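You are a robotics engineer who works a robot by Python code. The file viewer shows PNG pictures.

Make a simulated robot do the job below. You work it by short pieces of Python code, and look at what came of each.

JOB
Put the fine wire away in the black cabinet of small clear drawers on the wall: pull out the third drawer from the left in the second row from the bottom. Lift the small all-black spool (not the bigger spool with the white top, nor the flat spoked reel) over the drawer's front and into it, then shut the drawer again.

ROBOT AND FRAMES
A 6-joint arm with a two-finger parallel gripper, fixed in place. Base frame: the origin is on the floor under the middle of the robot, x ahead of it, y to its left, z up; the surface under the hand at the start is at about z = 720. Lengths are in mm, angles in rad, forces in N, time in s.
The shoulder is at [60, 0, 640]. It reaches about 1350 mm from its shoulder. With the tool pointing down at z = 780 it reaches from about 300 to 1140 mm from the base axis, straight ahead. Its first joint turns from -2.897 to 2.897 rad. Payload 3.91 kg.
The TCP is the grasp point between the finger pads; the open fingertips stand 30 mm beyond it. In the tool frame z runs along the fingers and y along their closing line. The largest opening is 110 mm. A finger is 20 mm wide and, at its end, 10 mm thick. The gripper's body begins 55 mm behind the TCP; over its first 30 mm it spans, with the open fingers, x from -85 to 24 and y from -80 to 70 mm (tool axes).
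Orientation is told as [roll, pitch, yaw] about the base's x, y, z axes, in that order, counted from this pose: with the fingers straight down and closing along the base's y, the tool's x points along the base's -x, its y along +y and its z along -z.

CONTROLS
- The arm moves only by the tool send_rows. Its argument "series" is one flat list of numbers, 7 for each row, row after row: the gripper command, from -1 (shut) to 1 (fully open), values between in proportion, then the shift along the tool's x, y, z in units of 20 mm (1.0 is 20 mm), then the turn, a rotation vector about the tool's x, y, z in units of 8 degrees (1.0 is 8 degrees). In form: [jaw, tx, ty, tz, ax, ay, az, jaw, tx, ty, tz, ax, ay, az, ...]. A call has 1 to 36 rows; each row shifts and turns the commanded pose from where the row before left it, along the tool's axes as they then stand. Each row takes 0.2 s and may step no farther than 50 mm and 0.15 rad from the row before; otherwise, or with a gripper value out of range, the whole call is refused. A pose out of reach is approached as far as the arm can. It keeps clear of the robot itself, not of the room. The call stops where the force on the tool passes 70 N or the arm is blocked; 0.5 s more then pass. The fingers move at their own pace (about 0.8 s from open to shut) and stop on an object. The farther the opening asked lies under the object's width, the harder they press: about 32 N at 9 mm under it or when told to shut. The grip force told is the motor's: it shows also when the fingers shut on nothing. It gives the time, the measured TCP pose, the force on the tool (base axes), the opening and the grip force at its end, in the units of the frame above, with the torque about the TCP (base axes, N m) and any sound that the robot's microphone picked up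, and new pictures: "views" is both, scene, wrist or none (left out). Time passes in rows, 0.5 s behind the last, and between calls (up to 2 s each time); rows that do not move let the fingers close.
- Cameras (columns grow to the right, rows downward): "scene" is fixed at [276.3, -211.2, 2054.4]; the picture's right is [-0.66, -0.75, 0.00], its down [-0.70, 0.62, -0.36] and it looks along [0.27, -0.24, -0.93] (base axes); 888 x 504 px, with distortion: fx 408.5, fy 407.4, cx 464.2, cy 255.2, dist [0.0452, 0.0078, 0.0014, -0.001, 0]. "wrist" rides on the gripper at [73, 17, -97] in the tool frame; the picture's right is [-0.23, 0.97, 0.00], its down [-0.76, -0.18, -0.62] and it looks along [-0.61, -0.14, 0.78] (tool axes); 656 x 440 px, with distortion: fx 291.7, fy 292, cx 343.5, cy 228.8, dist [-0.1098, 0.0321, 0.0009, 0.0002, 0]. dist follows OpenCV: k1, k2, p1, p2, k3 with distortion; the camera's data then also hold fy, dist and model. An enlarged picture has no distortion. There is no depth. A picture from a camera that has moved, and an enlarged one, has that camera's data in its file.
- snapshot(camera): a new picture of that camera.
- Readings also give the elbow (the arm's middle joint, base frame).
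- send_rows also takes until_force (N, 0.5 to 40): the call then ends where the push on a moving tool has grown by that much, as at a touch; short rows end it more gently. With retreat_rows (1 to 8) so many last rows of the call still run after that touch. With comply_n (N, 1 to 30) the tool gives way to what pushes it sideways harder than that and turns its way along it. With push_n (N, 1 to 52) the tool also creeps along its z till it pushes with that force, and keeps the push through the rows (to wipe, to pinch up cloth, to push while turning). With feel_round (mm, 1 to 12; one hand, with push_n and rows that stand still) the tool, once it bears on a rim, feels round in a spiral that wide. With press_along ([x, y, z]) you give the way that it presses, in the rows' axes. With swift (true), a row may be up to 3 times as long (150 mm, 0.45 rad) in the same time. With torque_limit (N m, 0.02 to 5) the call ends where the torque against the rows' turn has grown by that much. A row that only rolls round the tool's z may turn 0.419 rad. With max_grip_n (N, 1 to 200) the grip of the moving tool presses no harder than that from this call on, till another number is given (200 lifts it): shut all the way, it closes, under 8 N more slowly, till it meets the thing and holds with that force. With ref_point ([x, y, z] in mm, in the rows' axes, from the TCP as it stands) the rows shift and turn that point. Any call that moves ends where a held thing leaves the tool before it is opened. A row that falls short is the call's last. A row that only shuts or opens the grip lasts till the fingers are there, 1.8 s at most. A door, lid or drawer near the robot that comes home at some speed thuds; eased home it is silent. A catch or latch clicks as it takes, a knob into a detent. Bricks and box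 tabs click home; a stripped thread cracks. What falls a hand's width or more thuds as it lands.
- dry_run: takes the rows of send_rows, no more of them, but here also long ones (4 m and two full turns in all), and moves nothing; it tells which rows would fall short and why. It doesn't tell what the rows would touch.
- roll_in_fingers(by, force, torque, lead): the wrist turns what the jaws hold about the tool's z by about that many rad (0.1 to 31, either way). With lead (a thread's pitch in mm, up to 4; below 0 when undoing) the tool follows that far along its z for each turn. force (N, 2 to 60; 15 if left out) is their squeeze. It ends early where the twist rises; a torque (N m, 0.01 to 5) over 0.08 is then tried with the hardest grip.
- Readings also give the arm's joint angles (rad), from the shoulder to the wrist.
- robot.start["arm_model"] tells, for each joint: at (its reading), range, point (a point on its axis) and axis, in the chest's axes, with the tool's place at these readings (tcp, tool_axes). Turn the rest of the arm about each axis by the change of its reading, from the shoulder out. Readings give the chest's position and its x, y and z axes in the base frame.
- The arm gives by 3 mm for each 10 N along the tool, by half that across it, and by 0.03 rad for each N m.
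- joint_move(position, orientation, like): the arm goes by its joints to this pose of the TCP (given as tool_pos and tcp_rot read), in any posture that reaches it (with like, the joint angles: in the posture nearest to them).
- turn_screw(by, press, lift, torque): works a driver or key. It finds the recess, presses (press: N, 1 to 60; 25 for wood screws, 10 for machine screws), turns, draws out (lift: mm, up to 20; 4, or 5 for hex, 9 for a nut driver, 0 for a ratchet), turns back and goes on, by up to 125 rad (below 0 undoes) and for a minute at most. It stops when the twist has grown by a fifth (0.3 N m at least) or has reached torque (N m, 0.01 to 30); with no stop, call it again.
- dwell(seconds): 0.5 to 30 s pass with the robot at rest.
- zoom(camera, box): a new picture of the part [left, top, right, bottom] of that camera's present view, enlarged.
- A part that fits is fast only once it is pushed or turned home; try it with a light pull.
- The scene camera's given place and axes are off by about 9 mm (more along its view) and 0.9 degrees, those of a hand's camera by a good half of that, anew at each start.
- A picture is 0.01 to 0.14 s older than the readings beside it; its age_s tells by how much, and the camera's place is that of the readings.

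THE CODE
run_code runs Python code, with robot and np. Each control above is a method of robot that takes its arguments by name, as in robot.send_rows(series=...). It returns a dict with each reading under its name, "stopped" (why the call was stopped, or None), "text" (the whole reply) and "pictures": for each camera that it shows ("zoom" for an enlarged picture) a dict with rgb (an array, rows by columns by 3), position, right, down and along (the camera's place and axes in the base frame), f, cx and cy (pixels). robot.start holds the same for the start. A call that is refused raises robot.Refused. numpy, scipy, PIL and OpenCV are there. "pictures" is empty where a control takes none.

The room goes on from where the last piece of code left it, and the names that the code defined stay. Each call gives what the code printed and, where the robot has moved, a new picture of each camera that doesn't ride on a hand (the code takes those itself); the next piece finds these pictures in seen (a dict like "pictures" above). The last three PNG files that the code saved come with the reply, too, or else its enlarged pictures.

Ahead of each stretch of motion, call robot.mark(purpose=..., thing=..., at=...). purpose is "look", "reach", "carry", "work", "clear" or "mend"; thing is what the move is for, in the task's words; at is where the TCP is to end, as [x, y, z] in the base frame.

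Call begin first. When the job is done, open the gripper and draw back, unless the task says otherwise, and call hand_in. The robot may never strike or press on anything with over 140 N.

Request:
begin()

```text
The code runs in /workdir/runs/start0.
time: 0.0
tool_pos: [625.1, -44.2, 1118.9]
tcp_rot: [0.001, 0.0, 0.0]
contact_force: [-0.9, -0.3, -0.3]
moment: [-0.01, -0.01, 0.0]
width: 110.1
finger_force: 0.0
joint angles: [0.079, -0.042, 0.0, 1.529, 0.0, 1.651, -0.079]
elbow: [83.9, -1.6, 1234.8]
chest position: [62.5, 0.5, 639.5]
chest axes: [[1.0, 0.0, -0.0028], [0.0, 1.0, 0.0002], [0.0028, -0.0002, 1.0]]
at 0 s; pictures: scene
```

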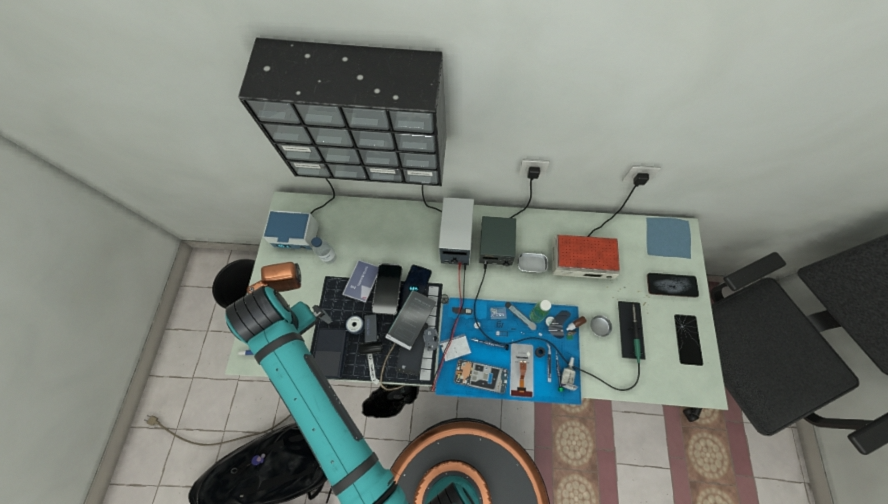

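```python
print(robot.start.keys())
print(robot.start['arm_model'])
from PIL import Image
def save(p,name): Image.fromarray(p['rgb']).save(name)
for k,p in robot.start['pictures'].items(): print(k,{a:b for a,b in p.items() if a!='rgb'})
z1=robot.zoom(camera='scene',box=[225,25,465,205])['pictures']['zoom']; save(z1,'z1.png')
z2=robot.zoom(camera='scene',box=[290,250,460,400])['pictures']['zoom']; save(z2,'z2.png')
z3=robot.zoom(camera='scene',box=[430,280,620,410])['pictures']['zoom']; save(z3,'z3.png')
print({a:b for a,b in z1.items() if a!='rgb'}, z1['rgb'].shape)
```

```text
dict_keys(['stopped', 'text', 'time', 'tool_pos', 'tcp_rot', 'contact_force', 'moment', 'width', 'finger_force', 'joint angles', 'elbow', 'chest position', 'chest axes', 'pictures', 'arm_model'])
{'at': [0.07871, -0.04119, 0.0, 1.52926, 0.0, 1.65108, -0.07871], 'range': [[-2.86234, 2.86234], [-1.46608, 2.05949], [0.0, 0.0], [0.03491, 2.56563], [-2.86234, 2.86234], [-2.00713, 2.00713], [-3.00197, 3.00197]], 'point': [[-1.4, 0.1, -149.3], [-1.8, 0.1, 0.7], [-9.6, 0.7, 178.4], [18.2, -1.5, 595.0], [188.2, -14.9, 656.0], [557.8, -44.1, 687.8], [558.2, -44.1, 617.8]], 'axis': [[0.0028, -0.0002, -1.0], [0.0786, 0.9969, 0.0001], [0.0, 0.0, 0.0], [0.0786, 0.9969, 0.0001], [0.9933, -0.0783, 0.0855], [0.0786, 0.9969, 0.0001], [0.0053, -0.0003, -1.0]], 'slides': [False, False, False, False, False, False, False], 'tcp': [558.9, -44.1, 482.8], 'tool_axes': [[-1.0, -0.0001, -0.0053], [-0.0001, 1.0, -0.0003], [0.0053, -0.0003, -1.0]]}
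scene {'position': array([ 276.3, -211.2, 2054.4]), 'right': array([-0.6593, -0.7519,  0.    ]), 'down': array([-0.7021,  0.6157, -0.3578]), 'along': array([ 0.269 , -0.2359, -0.9338]), 'f': 408.5, 'cx': 464.2, 'cy': 255.2, 'fy': 407.4, 'dist': array([ 0.0452,  0.0078,  0.0014, -0.001 ,  0.    ]), 'model': 'radial', 'age_s': 0.112}
wrist {'position': array([ 553.1,  -27.1, 1215.1]), 'right': array([2.261e-01, 9.741e-01, 5.000e-04]), 'down': array([ 0.762 , -0.1772,  0.6229]), 'along': array([ 0.6068, -0.1404, -0.7824]), 'f': 291.7, 'cx': 343.5, 'cy': 228.8, 'fy': 292.0, 'dist': array([-0.1098,  0.0321,  0.0009,  0.0002,  0.    ]), 'model': 'radial', 'age_s': 0.029}
{'position': array([ 276.3, -211.2, 2054.4]), 'right': array([-0.6593, -0.7519,  0.    ]), 'down': array([-0.7021,  0.6157, -0.3578]), 'along': array([ 0.269 , -0.2359, -0.9338]), 'f': 1156.0, 'cx': 775.1, 'cy': 645.1, 'age_s': 0.112} (505, 888, 3)
at 0 s; pictures: z1.png, z2.png, z3.png
```

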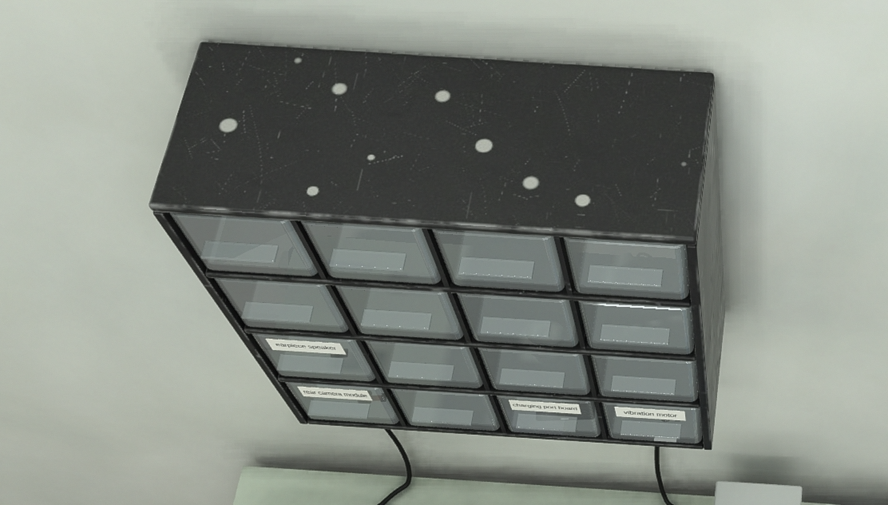

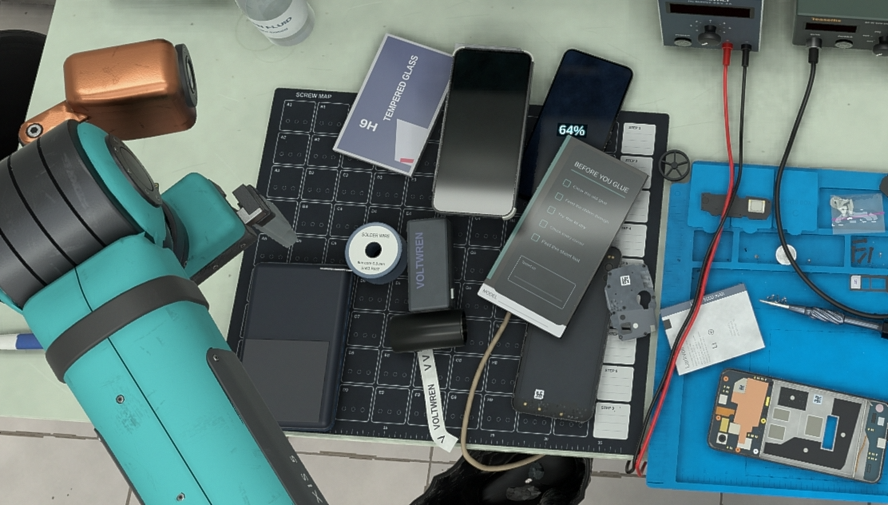

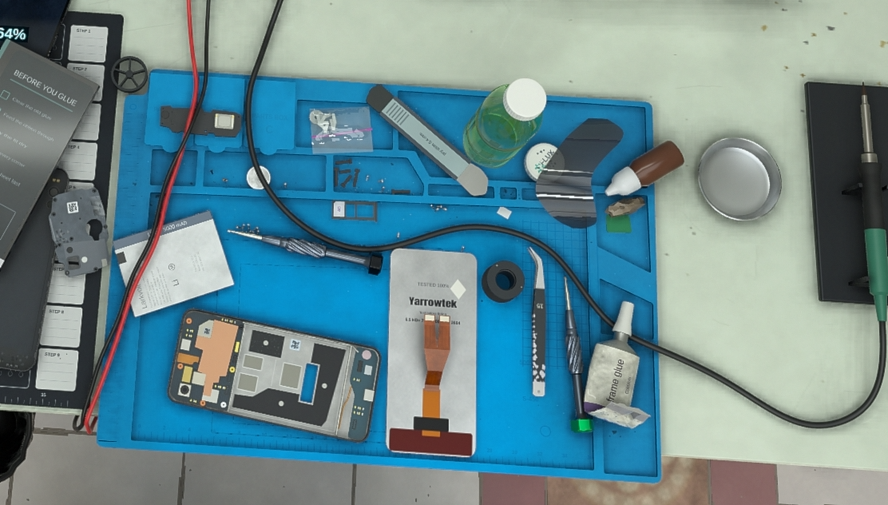

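```python
z4=robot.zoom(camera='scene',box=[505,325,575,375])['pictures']['zoom']; save(z4,'z4.png')
z5=robot.zoom(camera='scene',box=[330,120,450,190])['pictures']['zoom']; save(z5,'z5.png')
w0=robot.snapshot(camera='wrist')['pictures']['wrist']; save(w0,'w0.png')
for z in (z4,z5,w0): print({a:b for a,b in z.items() if a!='rgb'}, z['rgb'].shape)
```

```text
{'position': array([ 276.3, -211.2, 2054.4]), 'right': array([-0.6593, -0.7519,  0.    ]), 'down': array([-0.7021,  0.6157, -0.3578]), 'along': array([ 0.269 , -0.2359, -0.9338]), 'f': 4131.2, 'cx': -319.6, 'cy': -703.8, 'age_s': 0.112} (505, 888, 3)
{'position': array([ 276.3, -211.2, 2054.4]), 'right': array([-0.6593, -0.7519,  0.    ]), 'down': array([-0.7021,  0.6157, -0.3578]), 'along': array([ 0.269 , -0.2359, -0.9338]), 'f': 2942.8, 'cx': 974.8, 'cy': 972.9, 'age_s': 0.112} (505, 888, 3)
{'position': array([ 553.1,  -27.1, 1215.1]), 'right': array([2.261e-01, 9.741e-01, 5.000e-04]), 'down': array([ 0.762 , -0.1772,  0.6229]), 'along': array([ 0.6068, -0.1404, -0.7824]), 'f': 291.7, 'cx': 343.5, 'cy': 228.8, 'fy': 292.0, 'dist': array([-0.1098,  0.0321,  0.0009,  0.0002,  0.    ]), 'model': 'radial', 'age_s': 0.029} (440, 656, 3)
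at 0 s; pictures: z4.png, z5.png, w0.png
```

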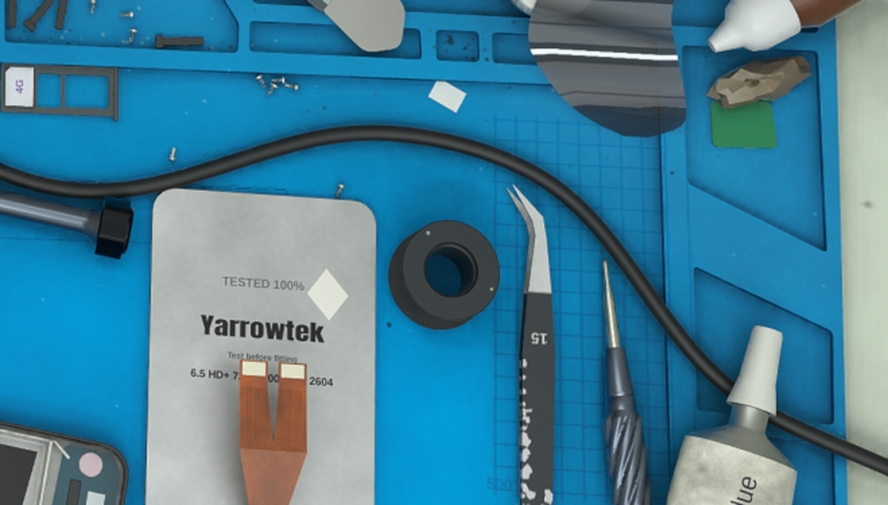

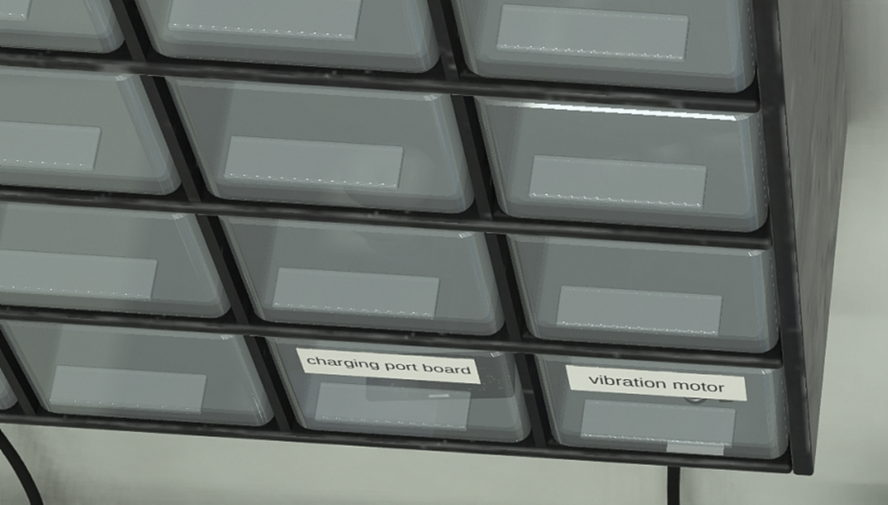

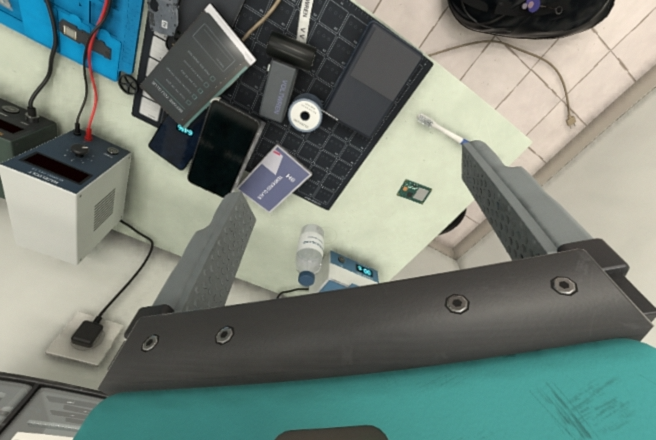

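```python
import cv2
np.set_printoptions(precision=3,suppress=True,linewidth=150)
def ray(p,u,v):
    fx=p['f']; fy=p.get('fy',fx)
    if 'dist' in p:
        K=np.array([[fx,0,p['cx']],[0,fy,p['cy']],[0,0,1.]])
        x,y=cv2.undistortPoints(np.array([[[u,v]]],float),K,np.array(p['dist'],float))[0,0]
    else: x,y=(u-p['cx'])/fx,(v-p['cy'])/fy
    d=x*np.array(p['right'])+y*np.array(p['down'])+np.array(p['along'])
    return np.array(p['position'],float),d/np.linalg.norm(d)
def onz(p,u,v,z):
    o,d=ray(p,u,v); return o+d*(z-o[2])/d[2]
def onplane(p,u,v,P,n):
    o,d=ray(p,u,v); return o+d*((P-o)@n)/(d@n)
def proj(p,X):
    X=np.array(X,float)-p['position']; x=X@p['right']; y=X@p['down']; z=X@p['along']; x=x/z;y=y/z
    if 'dist' in p:
        k1,k2,p1,p2,k3=p['dist']; r=x*x+y*y; s=1+k1*r+k2*r*r+k3*r**3
        x,y=x*s+2*p1*x*y+p2*(r+2*x*x), y*s+p1*(r+2*y*y)+2*p2*x*y
    return np.stack([p['f']*x+p['cx'],p.get('fy',p['f'])*y+p['cy']],-1)
def tri(obs):
    A=np.zeros((3,3));b=np.zeros(3);R=[]
    for p,u,v in obs:
        o,d=ray(p,u,v);M=np.eye(3)-np.outer(d,d);A+=M;b+=M@o;R.append((M,o))
    X=np.linalg.solve(A,b); return X,[round(float(np.linalg.norm(M@(X-o))),1) for M,o in R]
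S=robot.start['pictures']['scene']
for uv in [(274,192),(698,218),(727,409),(227,375)]: print(uv,onz(S,*uv,720))
print('spool',onz(z4,452,270,738), onz(z4,438,279,722))
print('floor',onz(S,188,240,0),onz(S,258,244,0))
wz1=robot.zoom(camera='wrist',box=[0,300,210,440])['pictures']['zoom']; save(wz1,'wz1.png')
wz2=robot.zoom(camera='wrist',box=[100,0,430,220])['pictures']['zoom']; save(wz2,'wz2.png')
z6=robot.zoom(camera='scene',box=[355,140,415,178])['pictures']['zoom']; save(z6,'z6.png')
```

```text
(274, 192) [1309.148 -187.829  720.   ]
(698, 218) [  217.482 -1271.338   720.   ]
(727, 409) [-228.119 -814.606  720.   ]
(227, 375) [844.999 262.638 720.   ]
spool [ 250.909 -510.133  738.   ] [ 251.542 -508.449  722.   ]
floor [1907.08   320.254    0.   ] [1647.684   59.582    0.   ]
at 0 s; pictures: wz1.png, wz2.png, z6.png
```

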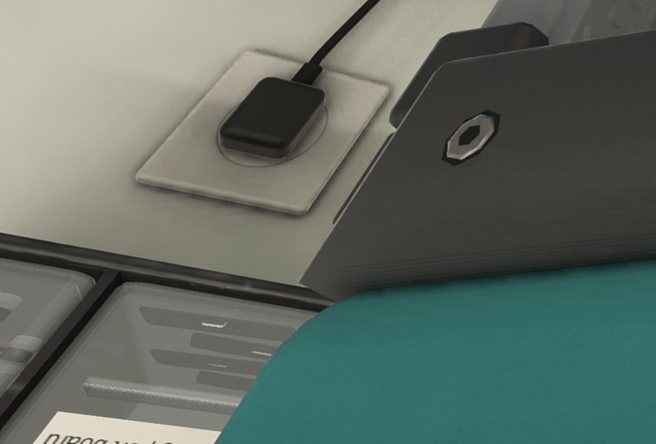

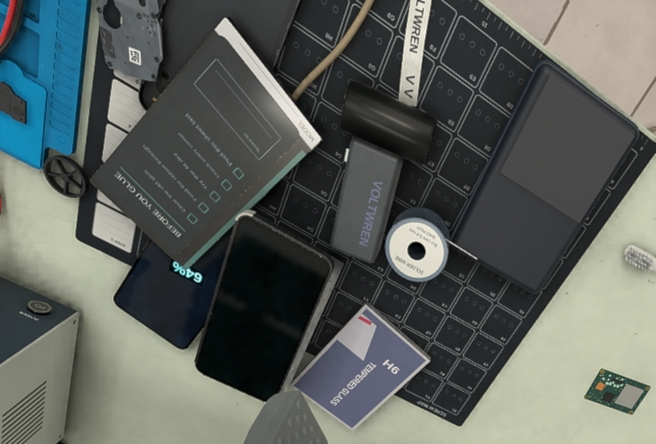

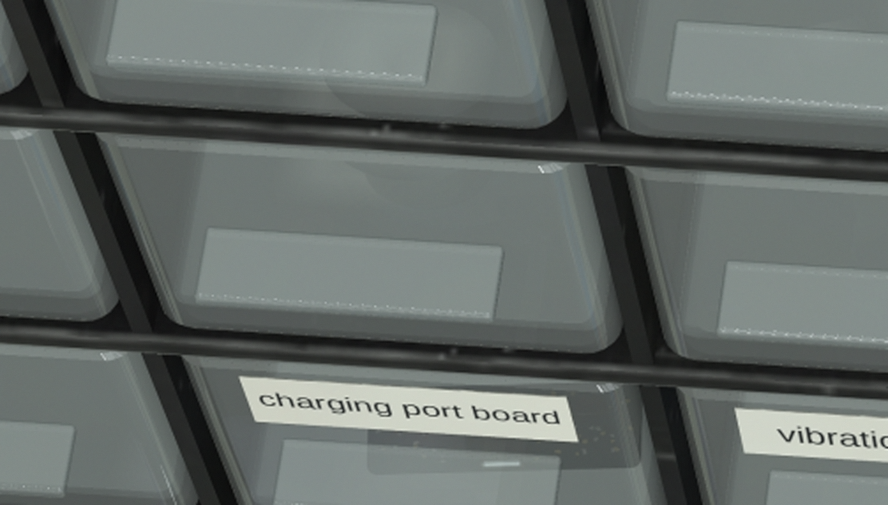

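```python
a=np.radians(44.8); e=np.array([np.cos(a),np.sin(a),0]); n=np.array([np.sin(a),-np.cos(a),0]); up=np.array([0,0,1.])
def W(X): return np.array([X@e,X@n,X[2]])
for nm,obs in dict(div=[(wz1,110,272),(z5,542,445)],lab=[(wz1,58,412),(z6,578,441)],tab=[(wz1,84,388),(z5,466,429)],
   solder=[(wz2,416,250),(z2,373,250)],reel=[(wz2,65,177),(z2,675,165)],matc=[(wz2,460,427),(z2,276,88)],card=[(wz2,352,430),(z2,387,33)],card2=[(wz2,223,17),(z2,559,338)]).items():
    X,r=tri(obs); print(nm,X,W(X),r)
for d in (1116,1130):
    A=onplane(z1,201,41,n*d,n);B=onplane(z1,715,73,n*d,n); print(d,W(A),W(B))
    zt=(A[2]+B[2])/2
    C=onz(z1,150,205,zt);D=onz(z1,697,238,zt);print(W(C),W(D))
    df=(C@n+D@n)/2
    print(W(onplane(z1,303,423,n*df,n)),W(onplane(z1,711,449,n*df,n)))
```

```text
div [ 819.716 -477.327 1080.049] [ 245.306  916.297 1080.049] [7.3, 7.3]
lab [ 830.723 -464.323 1125.287] [ 262.279  914.825 1125.287] [6.3, 6.3]
tab [ 822.756 -449.526 1120.191] [ 267.052  898.713 1120.191] [5.4, 5.4]
solder [ 686.507 -119.027  766.473] [403.255 568.195 766.473] [13.5, 13.5]
reel [ 572.064 -388.016  735.252] [132.511 678.421 735.252] [11.7, 11.7]
matc [ 933.655 -144.264  661.932] [560.841 760.251 661.932] [10.4, 10.4]
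card [ 887.009 -266.101  698.424] [441.892 813.835 698.424] [12.1, 12.1]
card2 [ 512.075 -196.15   774.309] [225.14  500.008 774.309] [10.1, 10.1]
1116 [ 574.92  1116.    1342.704] [ 149.884 1116.    1337.582]
[ 574.355  948.42  1340.143] [ 148.665  946.122 1340.143]
[ 574.793  947.271 1027.562] [ 154.404  947.271 1024.875]
1130 [ 584.497 1130.    1329.789] [ 151.746 1130.    1324.573]
[ 583.921  959.379 1327.181] [ 150.506  957.039 1327.181]
[ 584.367  958.209 1008.927] [ 156.349  958.209 1006.192]
at 0 s; pictures: none, as the robot has not moved
```

```python
from scipy.spatial.transform import Rotation as Rot
R0=np.diag([-1.,1,-1])
def Rof(rpy): return Rot.from_euler('xyz',rpy).as_matrix()@R0
def rpyof(R): return Rot.from_matrix(R@R0.T).as_euler('xyz')
P=np.array(robot.start['tool_pos']);R=Rof(robot.start['tcp_rot'])
z7=robot.zoom(camera='scene',box=[215,250,345,345])['pictures']['zoom']
im=z7['rgb'].copy()
for nm,t in dict(tcp=[0,0,0],f1=[0,-55,30],f2=[0,55,30],cam=[73,17,-97],b1=[-85,0,-55],b2=[-85,0,-85],b3=[0,-80,-55],w=[0,0,-205]).items():
    u=proj(z7,P+R@np.array(t,float)); cv2.circle(im,tuple(int(x) for x in u),3,(255,0,0),-1); cv2.putText(im,nm,tuple(int(x) for x in u),0,0.5,(255,255,0),1)
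Image.fromarray(im).save('z7.png')
wz3=robot.zoom(camera='wrist',box=[140,170,290,320])['pictures']['zoom']; save(wz3,'wz3.png')
wz4=robot.zoom(camera='wrist',box=[440,120,620,270])['pictures']['zoom']; save(wz4,'wz4.png')
for t in ([0,-55,30],[0,55,30],[5,-55,30],[5,55,30],[0,0,0]): print(t,proj(w0,P+R@np.array(t,float)),proj(wz3,P+R@np.array(t,float)),proj(wz4,P+R@np.array(t,float)))
print(R.T@(w0['position']-P),R.T@w0['right'],R.T@w0['down'],R.T@w0['along'])
```

```text
[0, -55, 30] [241.752 208.062] [416.442 115.076] [-493.701  266.223]
[0, 55, 30] [454.294 165.372] [1021.144   -7.13 ] [ 92.014 147.855]
[5, -55, 30] [237.686 200.357] [404.427  93.112] [-505.338  244.949]
[5, 55, 30] [454.209 155.933] [1021.426  -34.405] [ 92.287 121.436]
[0, 0, 0] [342.476 223.919] [702.038 160.27 ] [-217.072  309.998]
[ 72.     17.196 -96.183] [-0.226  0.974  0.   ] [-0.762 -0.177 -0.623] [-0.607 -0.141  0.782]
at 0 s; pictures: z7.png, wz3.png, wz4.png
```

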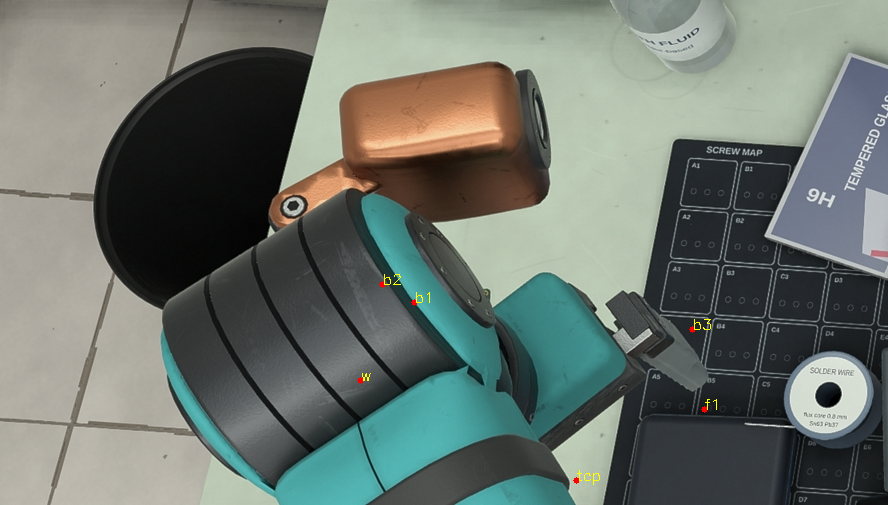

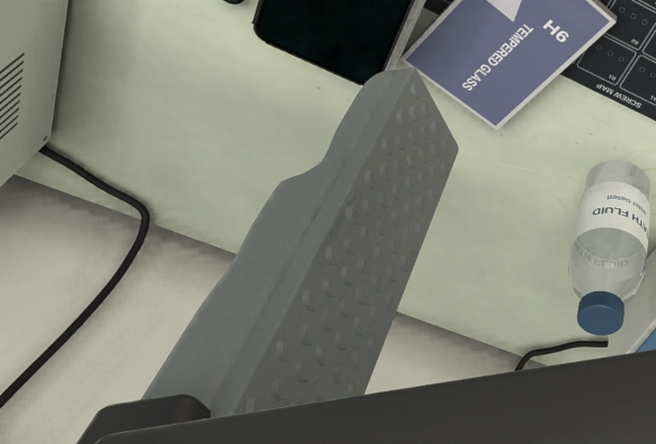

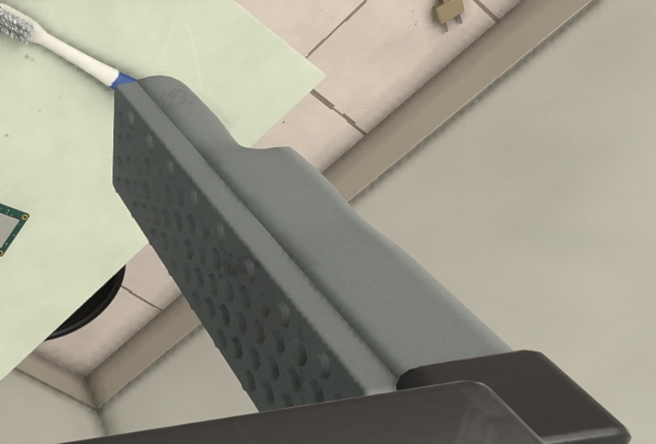

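```python
for uv in [(440,130),(293,205),(535,120),(345,90),(500,62),(545,200)]:
    print(uv)
    for z in (900,1100,1200,1300,1400,1500): 
        X=onz(z7,uv[0]+3,uv[1]+20,z); print('   ',z,X,R.T@(X-P))
z8=robot.zoom(camera='scene',box=[240,255,320,305])['pictures']['zoom']; save(z8,'z8.png')
z9=robot.zoom(camera='scene',box=[200,240,600,504])['pictures']['zoom']; save(z9,'z9.png')
```

```text
(440, 130)
    900 [909.205 -50.575 900.   ] [-284.105   -6.594  218.894]
    1100 [ 799.554  -78.403 1100.   ] [-174.454  -34.222   18.866]
    1200 [ 744.729  -92.317 1200.   ] [-119.629  -48.036  -81.148]
    1300 [ 689.903 -106.232 1300.   ] [ -64.803  -61.85  -181.162]
    1400 [ 635.078 -120.146 1400.   ] [  -9.978  -75.665 -281.176]
    1500 [ 580.252 -134.06  1500.   ] [  44.848  -89.479 -381.19 ]
(293, 205)
    900 [925.421  33.378 900.   ] [-300.321   77.359  218.977]
    1100 [ 812.961   -8.995 1100.   ] [-187.861   35.186   18.935]
    1200 [ 756.73   -30.182 1200.   ] [-131.63    14.099  -81.086]
    1300 [ 700.5    -51.368 1300.   ] [ -75.4     -6.987 -181.107]
    1400 [ 644.27   -72.555 1400.   ] [ -19.17   -28.074 -281.128]
    1500 [ 588.04   -93.742 1500.   ] [  37.06   -49.161 -381.149]
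(535, 120)
    900 [879.329 -93.503 900.   ] [-254.229  -49.522  218.851]
    1100 [ 774.854 -113.894 1100.   ] [-149.754  -69.713   18.83 ]
    1200 [ 722.617 -124.089 1200.   ] [-97.517 -79.808 -81.18 ]
    1300 [ 670.379 -134.285 1300.   ] [ -45.279  -89.904 -181.19 ]
    1400 [ 618.142 -144.481 1400.   ] [   6.958  -99.999 -281.2  ]
    1500 [ 565.904 -154.676 1500.   ] [  59.196 -110.095 -381.21 ]
(345, 90)
    900 [964.377 -23.262 900.   ] [-339.277   20.719  218.921]
    1100 [ 845.168  -55.822 1100.   ] [-220.068  -11.641   18.888]
    1200 [ 785.563  -72.103 1200.   ] [-160.463  -27.821  -81.128]
    1300 [ 725.958  -88.383 1300.   ] [-100.858  -44.002 -181.144]
    1400 [ 666.353 -104.663 1400.   ] [ -41.253  -60.182 -281.16 ]
    1500 [ 606.749 -120.943 1500.   ] [  18.351  -76.362 -381.177]
(500, 62)
    900 [921.312 -97.597 900.   ] [-296.212  -53.616  218.846]
    1100 [ 809.564 -117.279 1100.   ] [-184.464  -73.097   18.827]
    1200 [ 753.689 -127.12  1200.   ] [-128.589  -82.838  -81.183]
    1300 [ 697.815 -136.96  1300.   ] [ -72.715  -92.579 -181.193]
    1400 [ 641.941 -146.801 1400.   ] [ -16.841 -102.32  -281.202]
    1500 [ 586.067 -156.642 1500.   ] [  39.033 -112.061 -381.212]
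(545, 200)
    900 [836.643 -72.181 900.   ] [-211.543  -28.2    218.872]
    1100 [ 739.564  -96.266 1100.   ] [-114.464  -52.085   18.848]
    1200 [ 691.024 -108.308 1200.   ] [-65.924 -64.027 -81.164]
    1300 [ 642.484 -120.351 1300.   ] [ -17.384  -75.97  -181.176]
    1400 [ 593.944 -132.394 1400.   ] [  31.156  -87.912 -281.188]
    1500 [ 545.405 -144.436 1500.   ] [  79.695  -99.855 -381.2  ]
at 0 s; pictures: z8.png, z9.png
```

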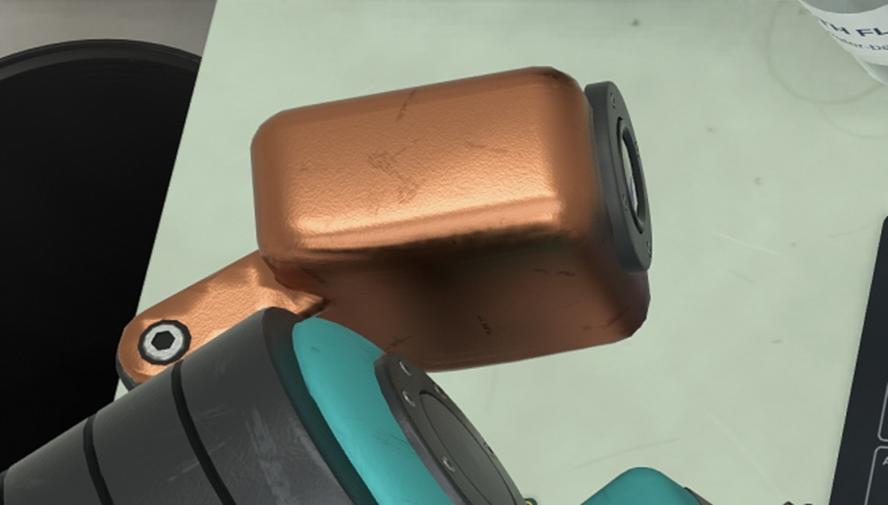

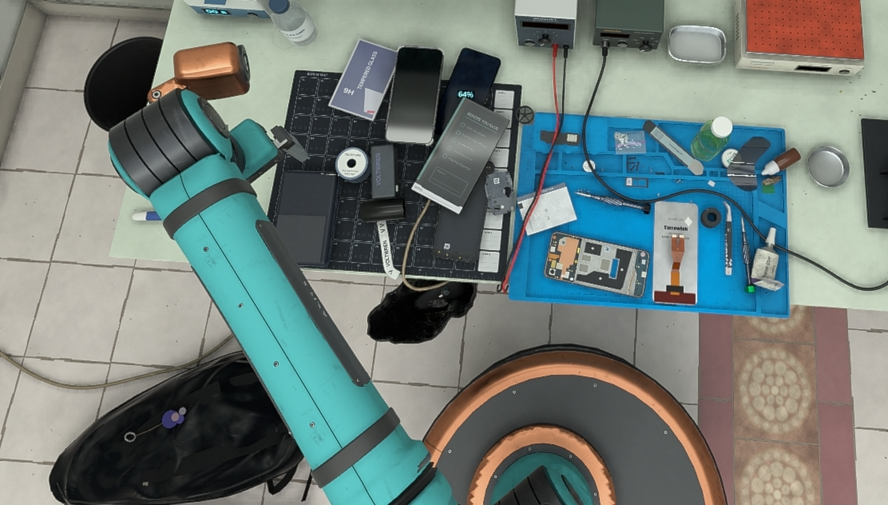

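```python
def B(w): return w[0]*e+w[1]*n+w[2]*up
def Rtilt(th,roll=0.):
    th=np.radians(th); z=np.sin(th)*n-np.cos(th)*up; x=-np.cos(th)*n-np.sin(th)*up; y=np.cross(z,x)
    return np.stack([x,y,z],1)@Rot.from_euler('z',roll,degrees=True).as_matrix()
st=dict(P=P.copy(),R=R.copy(),jaw=1.0)
def jw(mm): return float(np.clip(mm/55.-1,-1,1))
def upd(r):
    st['P']=np.array(r['tool_pos'],float); st['R']=Rof(r['tcp_rot']); st['r']=r
    print('stopped',r['stopped'],'| t',r['time'],'| P',st['P'],'W',W(st['P']),'rpy',r['tcp_rot'],'\n F',r['contact_force'],'FW',W(np.array(r['contact_force'])),'M',r['moment'],'w',r['width'],'ff',r['finger_force'],'\n q',r['joint angles'])
    return r
def rows_from(poses,jaws,P0=None,R0_=None):
    p=st['P'] if P0 is None else P0; Rr=st['R'] if R0_ is None else R0_; out=[]
    for (p1,R1),j in zip(poses,jaws):
        t=Rr.T@(p1-p); a_=Rot.from_matrix(Rr.T@R1).as_rotvec()
        assert np.linalg.norm(t)<=50 and np.linalg.norm(a_)<=0.15,(np.linalg.norm(t),np.linalg.norm(a_))
        out+= [float(j)]+list(t/20)+list(a_/np.radians(8)); p,Rr=p1,R1
    return [float(x) for x in out]
def ease(N):
    v=np.minimum(np.minimum(np.arange(1,N+1),np.arange(N,0,-1)),max(1,min(4,N//3))).astype(float); return np.cumsum(v)/v.sum()
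def plan(P1,R1=None,jaw=None,N=10,ctrl=()):
    P0,Ra=st['P'],st['R']; R1=Ra if R1 is None else R1; jaw=st['jaw'] if jaw is None else jaw
    rv=Rot.from_matrix(Ra.T@R1).as_rotvec(); poses=[];jaws=[]
    for s in ease(N):
        pts=[P0]+list(ctrl)+[P1]
        while len(pts)>1: pts=[(1-s)*u+s*v for u,v in zip(pts[:-1],pts[1:])]
        poses.append((pts[0],Ra@Rot.from_rotvec(rv*s).as_matrix())); jaws.append(st['jaw']+(jaw-st['jaw'])*s)
    return rows_from(poses,jaws)
def go(series,**k):
    r=robot.send_rows(series=series,**k); st['jaw']=series[-7]; return upd(r)
rows=plan(B([345,700,1160]),Rtilt(65),jw(80),N=14)
d=robot.dry_run(series=rows); print(d['text'])
```

```text
every row is in reach
at 0 s; pictures: scene
```

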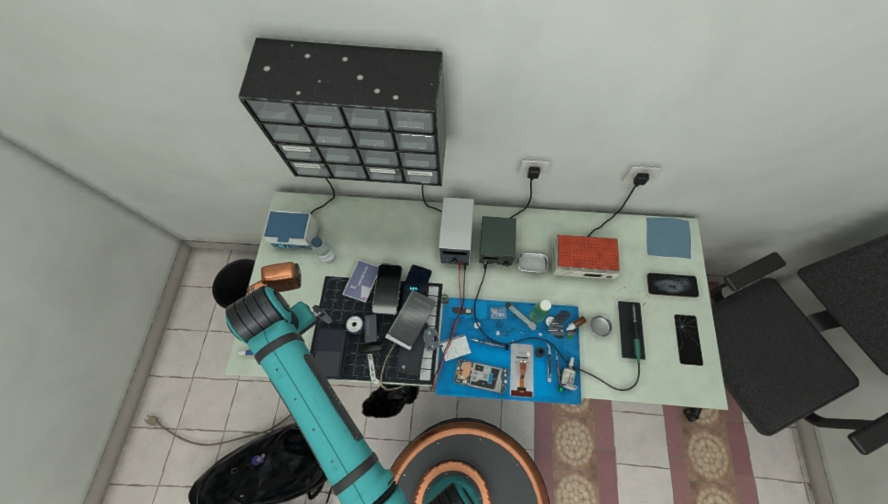

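```python
robot.mark(purpose='reach',thing='third drawer from the left in the second row from the bottom',at=[float(x) for x in B([305,890,1185])])
PA,RA=P.copy(),R.copy()
r=go(rows,views='wrist'); w1=r['pictures']['wrist']; P1_,R1_=st['P'].copy(),st['R'].copy()
w1=robot.snapshot(camera='wrist')['pictures']['wrist'];save(w1,'w1.png')
w1z=robot.zoom(camera='wrist',box=[130,30,590,300])['pictures']['zoom']; save(w1z,'w1z.png')
s1z=robot.zoom(camera='scene',box=[270,190,420,340])['pictures']['zoom']; save(s1z,'s1z.png')
```

```text
stopped None | t 4.0 | P [ 736.2 -254.6 1160. ] W [ 342.986  699.408 1160.   ] rpy [0.008, -1.135, -0.8] 
 F [0.4, 0.3, 0.7] FW [0.495 0.069 0.7  ] M [0.0, 0.0, 0.02] w 80.6 ff 0.0 
 q [0.22, -0.066, 0.0, 1.695, -0.915, 0.663, 1.065]
at 4 s; pictures: scene, w1.png, w1z.png, s1z.png
```

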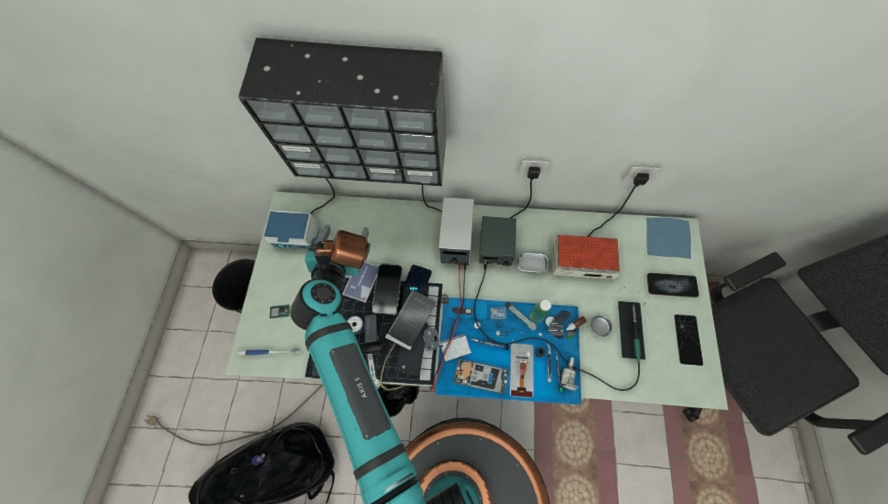

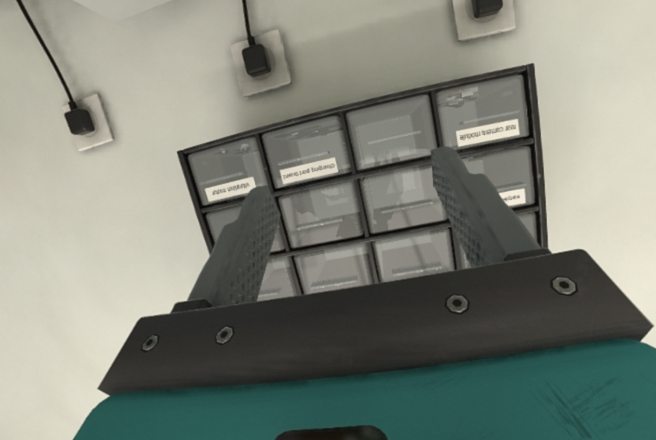

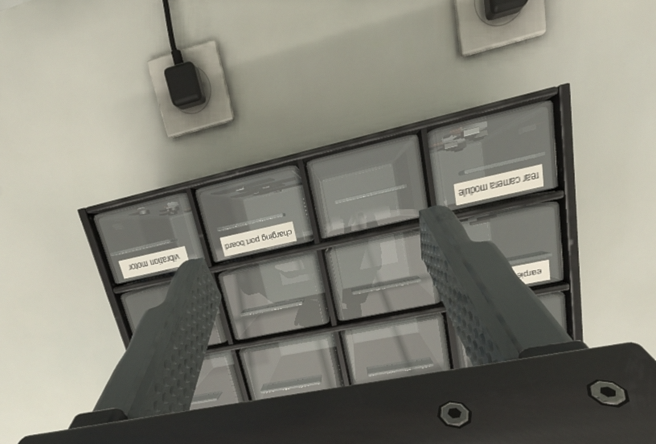

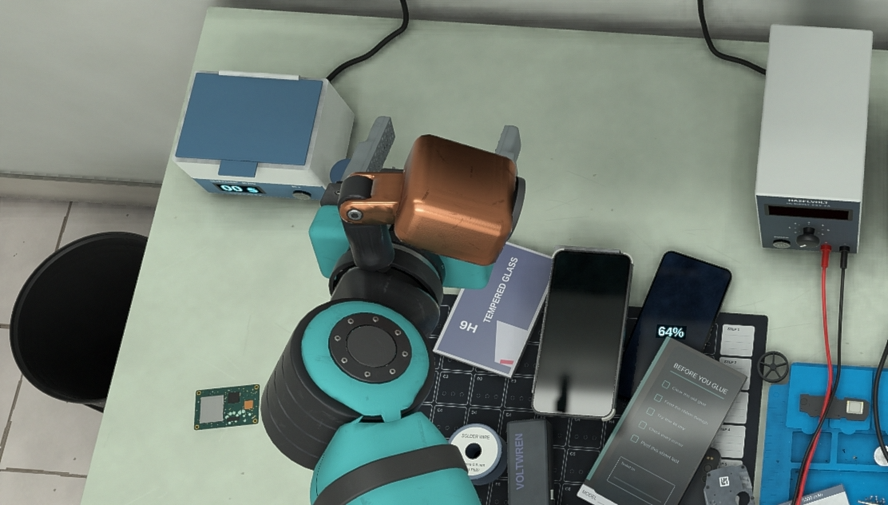

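```python
def zm(cam,box,name):
    p=robot.zoom(camera=cam,box=box)['pictures']['zoom']; p['cam']=cam; p['TP']=st['P'].copy(); p['TR']=st['R'].copy(); save(p,name); return p
for p_ in (z1,z2,z3,z4,z5,z6,z7,z8,z9,S): p_['cam']='scene'; p_['TP']=PA;p_['TR']=RA
for p_ in (w0,wz1,wz2,wz3,wz4): p_['cam']='wrist'; p_['TP']=PA;p_['TR']=RA
for p_ in (w1,w1z): p_['cam']='wrist'; p_['TP']=P1_;p_['TR']=R1_
s1z['cam']='scene'; s1z['TP']=P1_; s1z['TR']=R1_
a1=zm('wrist',[170,110,360,237],'a1.png')
a2=zm('wrist',[265,170,385,260],'a2.png')
a3=zm('wrist',[400,50,560,160],'a3.png')
```

```text
at 4 s; pictures: a1.png, a2.png, a3.png
```

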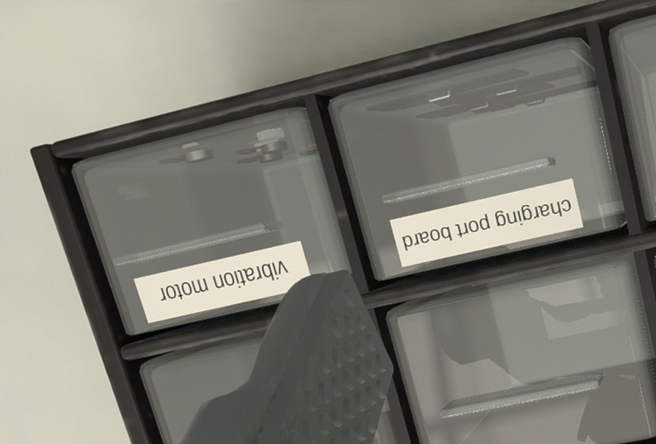

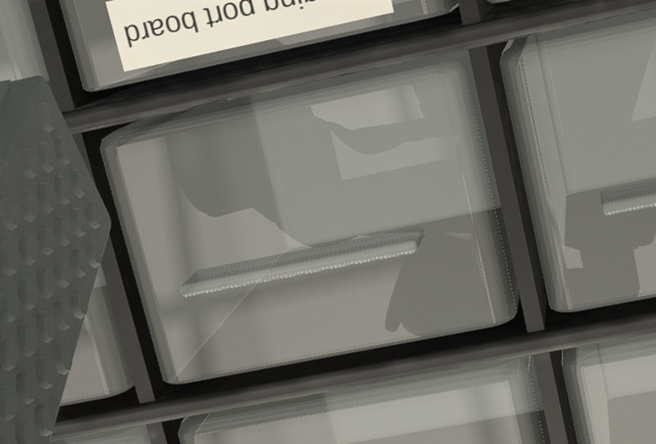

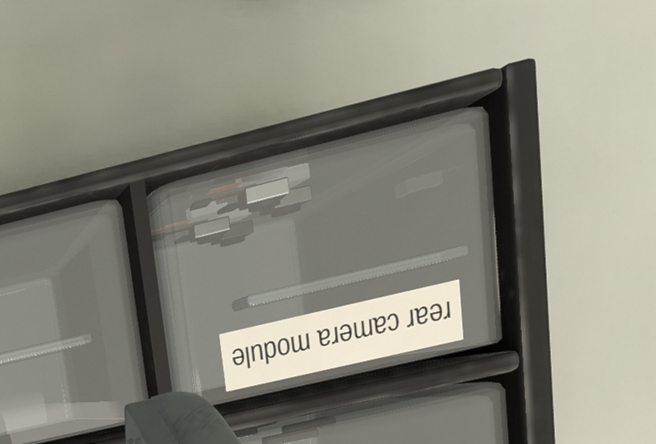

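```python
b1=zm('scene',[300,218,380,285],'b1.png')
b2=zm('scene',[265,130,365,187],'b2.png')
b3=zm('wrist',[220,120,500,260],'b3.png')
```

```text
at 4 s; pictures: b1.png, b2.png, b3.png
```

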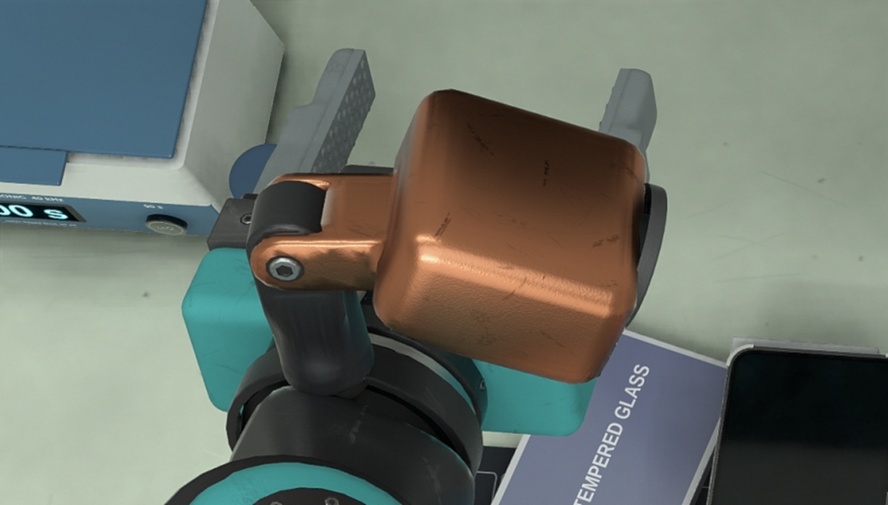

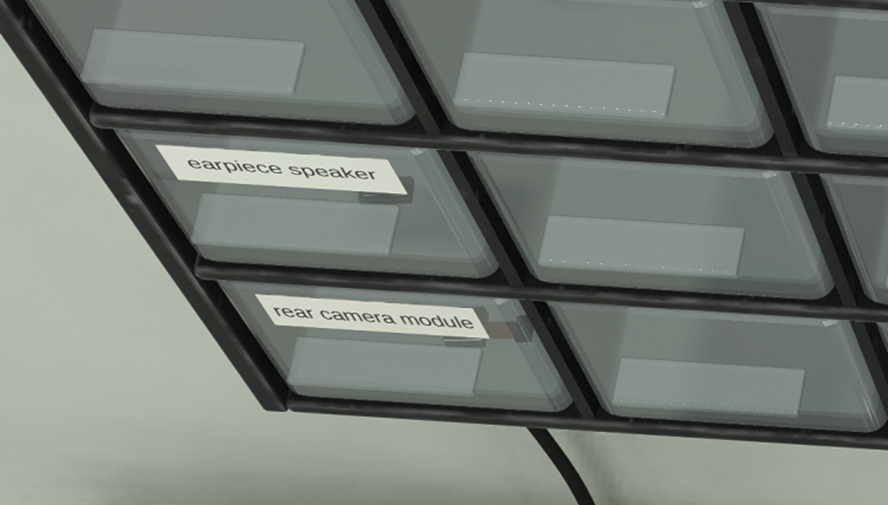

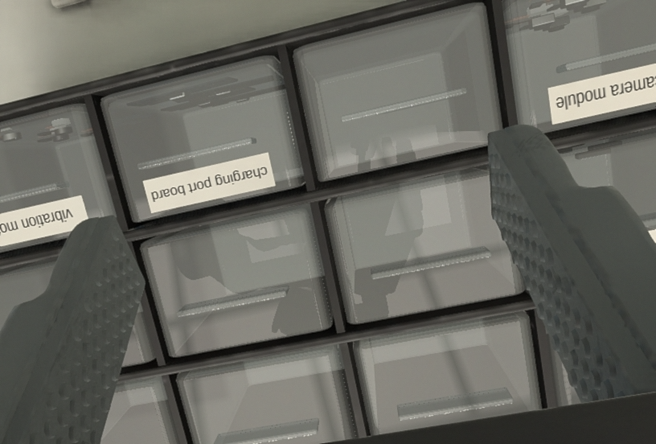

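```python
from scipy.optimize import least_squares
def corr(p,c):
    q=dict(p)
    if p['cam']=='scene':
        dR=Rot.from_rotvec(c[3:6]).as_matrix(); dp=c[0:3]
    else:
        dR=Rot.from_rotvec(p['TR']@c[9:12]).as_matrix(); dp=p['TR']@c[6:9]
    q['position']=p['position']+dp
    for k in ('right','down','along'): q[k]=dR@p[k]
    return q
pts=dict(
 cTL=[(z6,239,376),(a1,583,227)],cTR=[(z6,568,395),(a1,402,267)],cBR=[(z6,578,441),(a1,389,219),(wz1,58,412)],cBL=[(z6,255,421),(a1,573,179)],
 vTR=[(z5,744,375),(a1,148,323)],vBR=[(z5,747,400),(a1,134,279)],vBL=[(z5,572,390),(a1,301,241)],
 rTL=[(b2,255,294),(a3,463,339)],rTR=[(b2,473,307),(a3,227,391)],rBR=[(b2,491,338),(a3,219,334)],rBL=[(b2,276,325),(a3,459,280)],
 cabR=[(z5,812,474),(a1,31,149)],cabL=[(b2,265,409),(a3,535,59)],
 tFL=[(z6,196,299),(a2,417,247)],tFR=[(z6,492,318),(a2,183,292)],tBL=[(z6,208,230),(a2,422,235)],tBR=[(z6,502,249),(a2,198,274)],
 solder=[(wz2,416,250),(z2,373,250)],reel=[(wz2,65,177),(z2,675,165)],matc=[(wz2,460,427),(z2,276,88)],card=[(wz2,352,430),(z2,387,33)],card2=[(wz2,223,17),(z2,559,338)],
 card3=[(wz2,432,359),(z2,333,149)],tabcorner=[(wz4,326,76),(S,227,375)])
zprior=dict(matc=(722,4),tabcorner=(720,4))
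tpts=[(wz3,415,68,1,-55.05),(wz3,458,149,-1,-55.05),(wz4,114,89,1,55.05),(wz4,114,186,-1,55.05),
      (b3,117,217,1,-40.3),(b3,146,282,-1,-40.3),(b3,489,133,1,40.3),(b3,492,216,-1,40.3),
      (b1,364,50,-1,40.3),(b1,375,93,1,40.3),(b1,620,69,-1,-40.3)]
def fit(verbose=True):
    names=list(pts); X0=np.concatenate([tri(pts[k])[0] for k in names])
    def res(x):
        c=x[:12]; hw,tz=x[12:14]; X=dict(zip(names,x[14:].reshape(-1,3))); r=[]
        r+=list(c[0:3]/8)+list(c[3:6]/0.012)+list(c[6:9]/4)+list(c[9:12]/0.007)+[(hw-9)/2,(tz-30)/1.0]
        for k in names:
            for p,u,v in pts[k]:
                sg=0.0006 if p['cam']=='scene' else 0.002
                if p is S: sg=0.003
                r+=list((proj(corr(p,c),X[k])-[u,v])/p['f']/sg)
            if k in zprior: r.append((X[k][2]-zprior[k][0])/zprior[k][1])
        for p,u,v,sx,y in tpts:
            sg=0.0015 if p['cam']=='scene' else 0.005
            r+=list((proj(corr(p,c),p['TP']+p['TR']@np.array([sx*hw,y,tz]))-[u,v])/p['f']/sg)
        r.append((X['cabL'][2]-X['cabR'][2])/1.0); r.append((X['rBL'][2]-X['vBR'][2])/1.0)
        return np.array(r)
    s=least_squares(res,np.concatenate([np.zeros(12),[9,30],X0]),x_scale='jac',loss='soft_l1')
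    X=dict(zip(names,s.x[14:].reshape(-1,3)))
    if verbose:
        print('cost',s.cost,'cal',s.x[:14],'maxres',np.abs(s.fun).max())
        for k in names: print(k,W(X[k]))
    return s.x[:12],X
cal,X=fit()
def tool_cam(p):
    q=corr(p,cal); q['position']=p['TR'].T@(q['position']-p['TP'])
    for k in ('right','down','along'): q[k]=p['TR'].T@q[k]
    return q
print('bolt',tri([(tool_cam(z8),163,341),(tool_cam(b1),284,269)]))
print('c1',tri([(tool_cam(z8),265,125),(tool_cam(b1),440,97)]))
print('c2',tri([(tool_cam(z8),550,72),(tool_cam(b1),632,148)]))
print('c3',tri([(tool_cam(z8),295,240),(tool_cam(b1),428,255)]))
print('c4',tri([(tool_cam(z8),570,205),(tool_cam(b1),620,305)]))
print('c5',tri([(tool_cam(z8),635,330),(tool_cam(b1),590,378)]))
```

```text
cost 10.288966363861663 cal [ 2.093 -2.947  1.069  0.001  0.02   0.001  0.155 -3.276 -0.803  0.002 -0.003  0.01   9.404 30.038] maxres 1.7804669730815952
cTL [ 315.845  899.537 1144.375]
cTR [ 251.988  900.266 1144.334]
cBR [ 252.549  900.051 1127.935]
cBL [ 315.98   899.242 1128.617]
vTR [ 155.689  900.622 1144.272]
vBR [ 155.77   900.234 1128.37 ]
vBL [ 219.379  899.689 1128.292]
rTL [ 508.382  898.505 1144.536]
rTR [ 444.995  899.081 1144.374]
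rBR [ 444.677  898.692 1128.413]
rBL [ 508.164  898.048 1128.698]
cabR [ 134.272  900.179 1078.285]
cabL [ 530.219  897.986 1078.712]
tFL [ 311.465  884.837 1194.485]
tFR [ 256.897  885.17  1194.339]
tBL [ 311.2    899.392 1194.878]
tBR [ 256.905  900.215 1193.826]
solder [393.611 564.51  756.007]
reel [119.138 674.368 726.024]
matc [526.378 725.458 721.928]
card [422.759 789.771 727.823]
card2 [211.533 497.783 745.207]
card3 [459.996 668.271 716.923]
tabcorner [767.066 394.474 720.947]
bolt (array([ -86.517,   -4.2  , -142.376]), [1.4, 1.4])
c1 (array([-126.646,  -41.746, -115.635]), [1.3, 1.3])
c2 (array([-104.14 ,  -89.122, -105.556]), [1.3, 1.3])
c3 (array([ -89.471,  -37.301, -136.581]), [2.0, 2.0])
c4 (array([ -65.064,  -81.94 , -126.117]), [2.4, 2.4])
c5 (array([ -35.118,  -73.579, -126.132]), [1.3, 1.3])
at 4 s; pictures: none, as the robot has not moved
```

```python
robot.mark(purpose='reach',thing='pull tab of the third drawer from the left in the second row from the bottom',at=[float(x) for x in B([284.2,866,1204.4])])
r=go(plan(B([284.2,828,1204.4]),Rtilt(65),jw(74),N=8,ctrl=[B([292,775,1200])]))
c1=zm('wrist',[220,110,480,284],'c1.png')
c2=zm('wrist',[100,0,540,295],'c2.png')
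for k in ('tFL','tFR','tBL','tBR','cTL','cTR','cBR','cBL','vBL'): print(k,proj(corr(c1,cal),X[k]),proj(corr(c2,cal),X[k]))
```

```text
stopped None | t 6.7 | P [ 785.9 -387.1 1205.6] W [ 284.888  828.447 1205.6  ] rpy [-0.01, -1.138, -0.779] 
 F [-0.2, -0.2, 0.4] FW [-0.283  0.001  0.4  ] M [-0.01, 0.02, 0.01] w 74.8 ff 0.0 
 q [0.405, 0.087, 0.0, 1.443, -0.649, 0.6, 0.724]
tFL [442.716 173.845] [437.684 272.722]
tFR [229.148 217.376] [318.535 297.008]
tBL [437.65  171.605] [434.857 271.472]
tBR [240.326 208.44 ] [324.771 292.022]
cTL [421.6   -35.294] [425.903 156.044]
cTR [178.41   26.401] [290.229 190.463]
cBR [164.113 -40.794] [282.252 152.975]
cBL [ 410.791 -104.677] [419.873 117.335]
vBL [45.117 -7.807] [215.865 171.379]
at 7 s; pictures: scene, c1.png, c2.png
```

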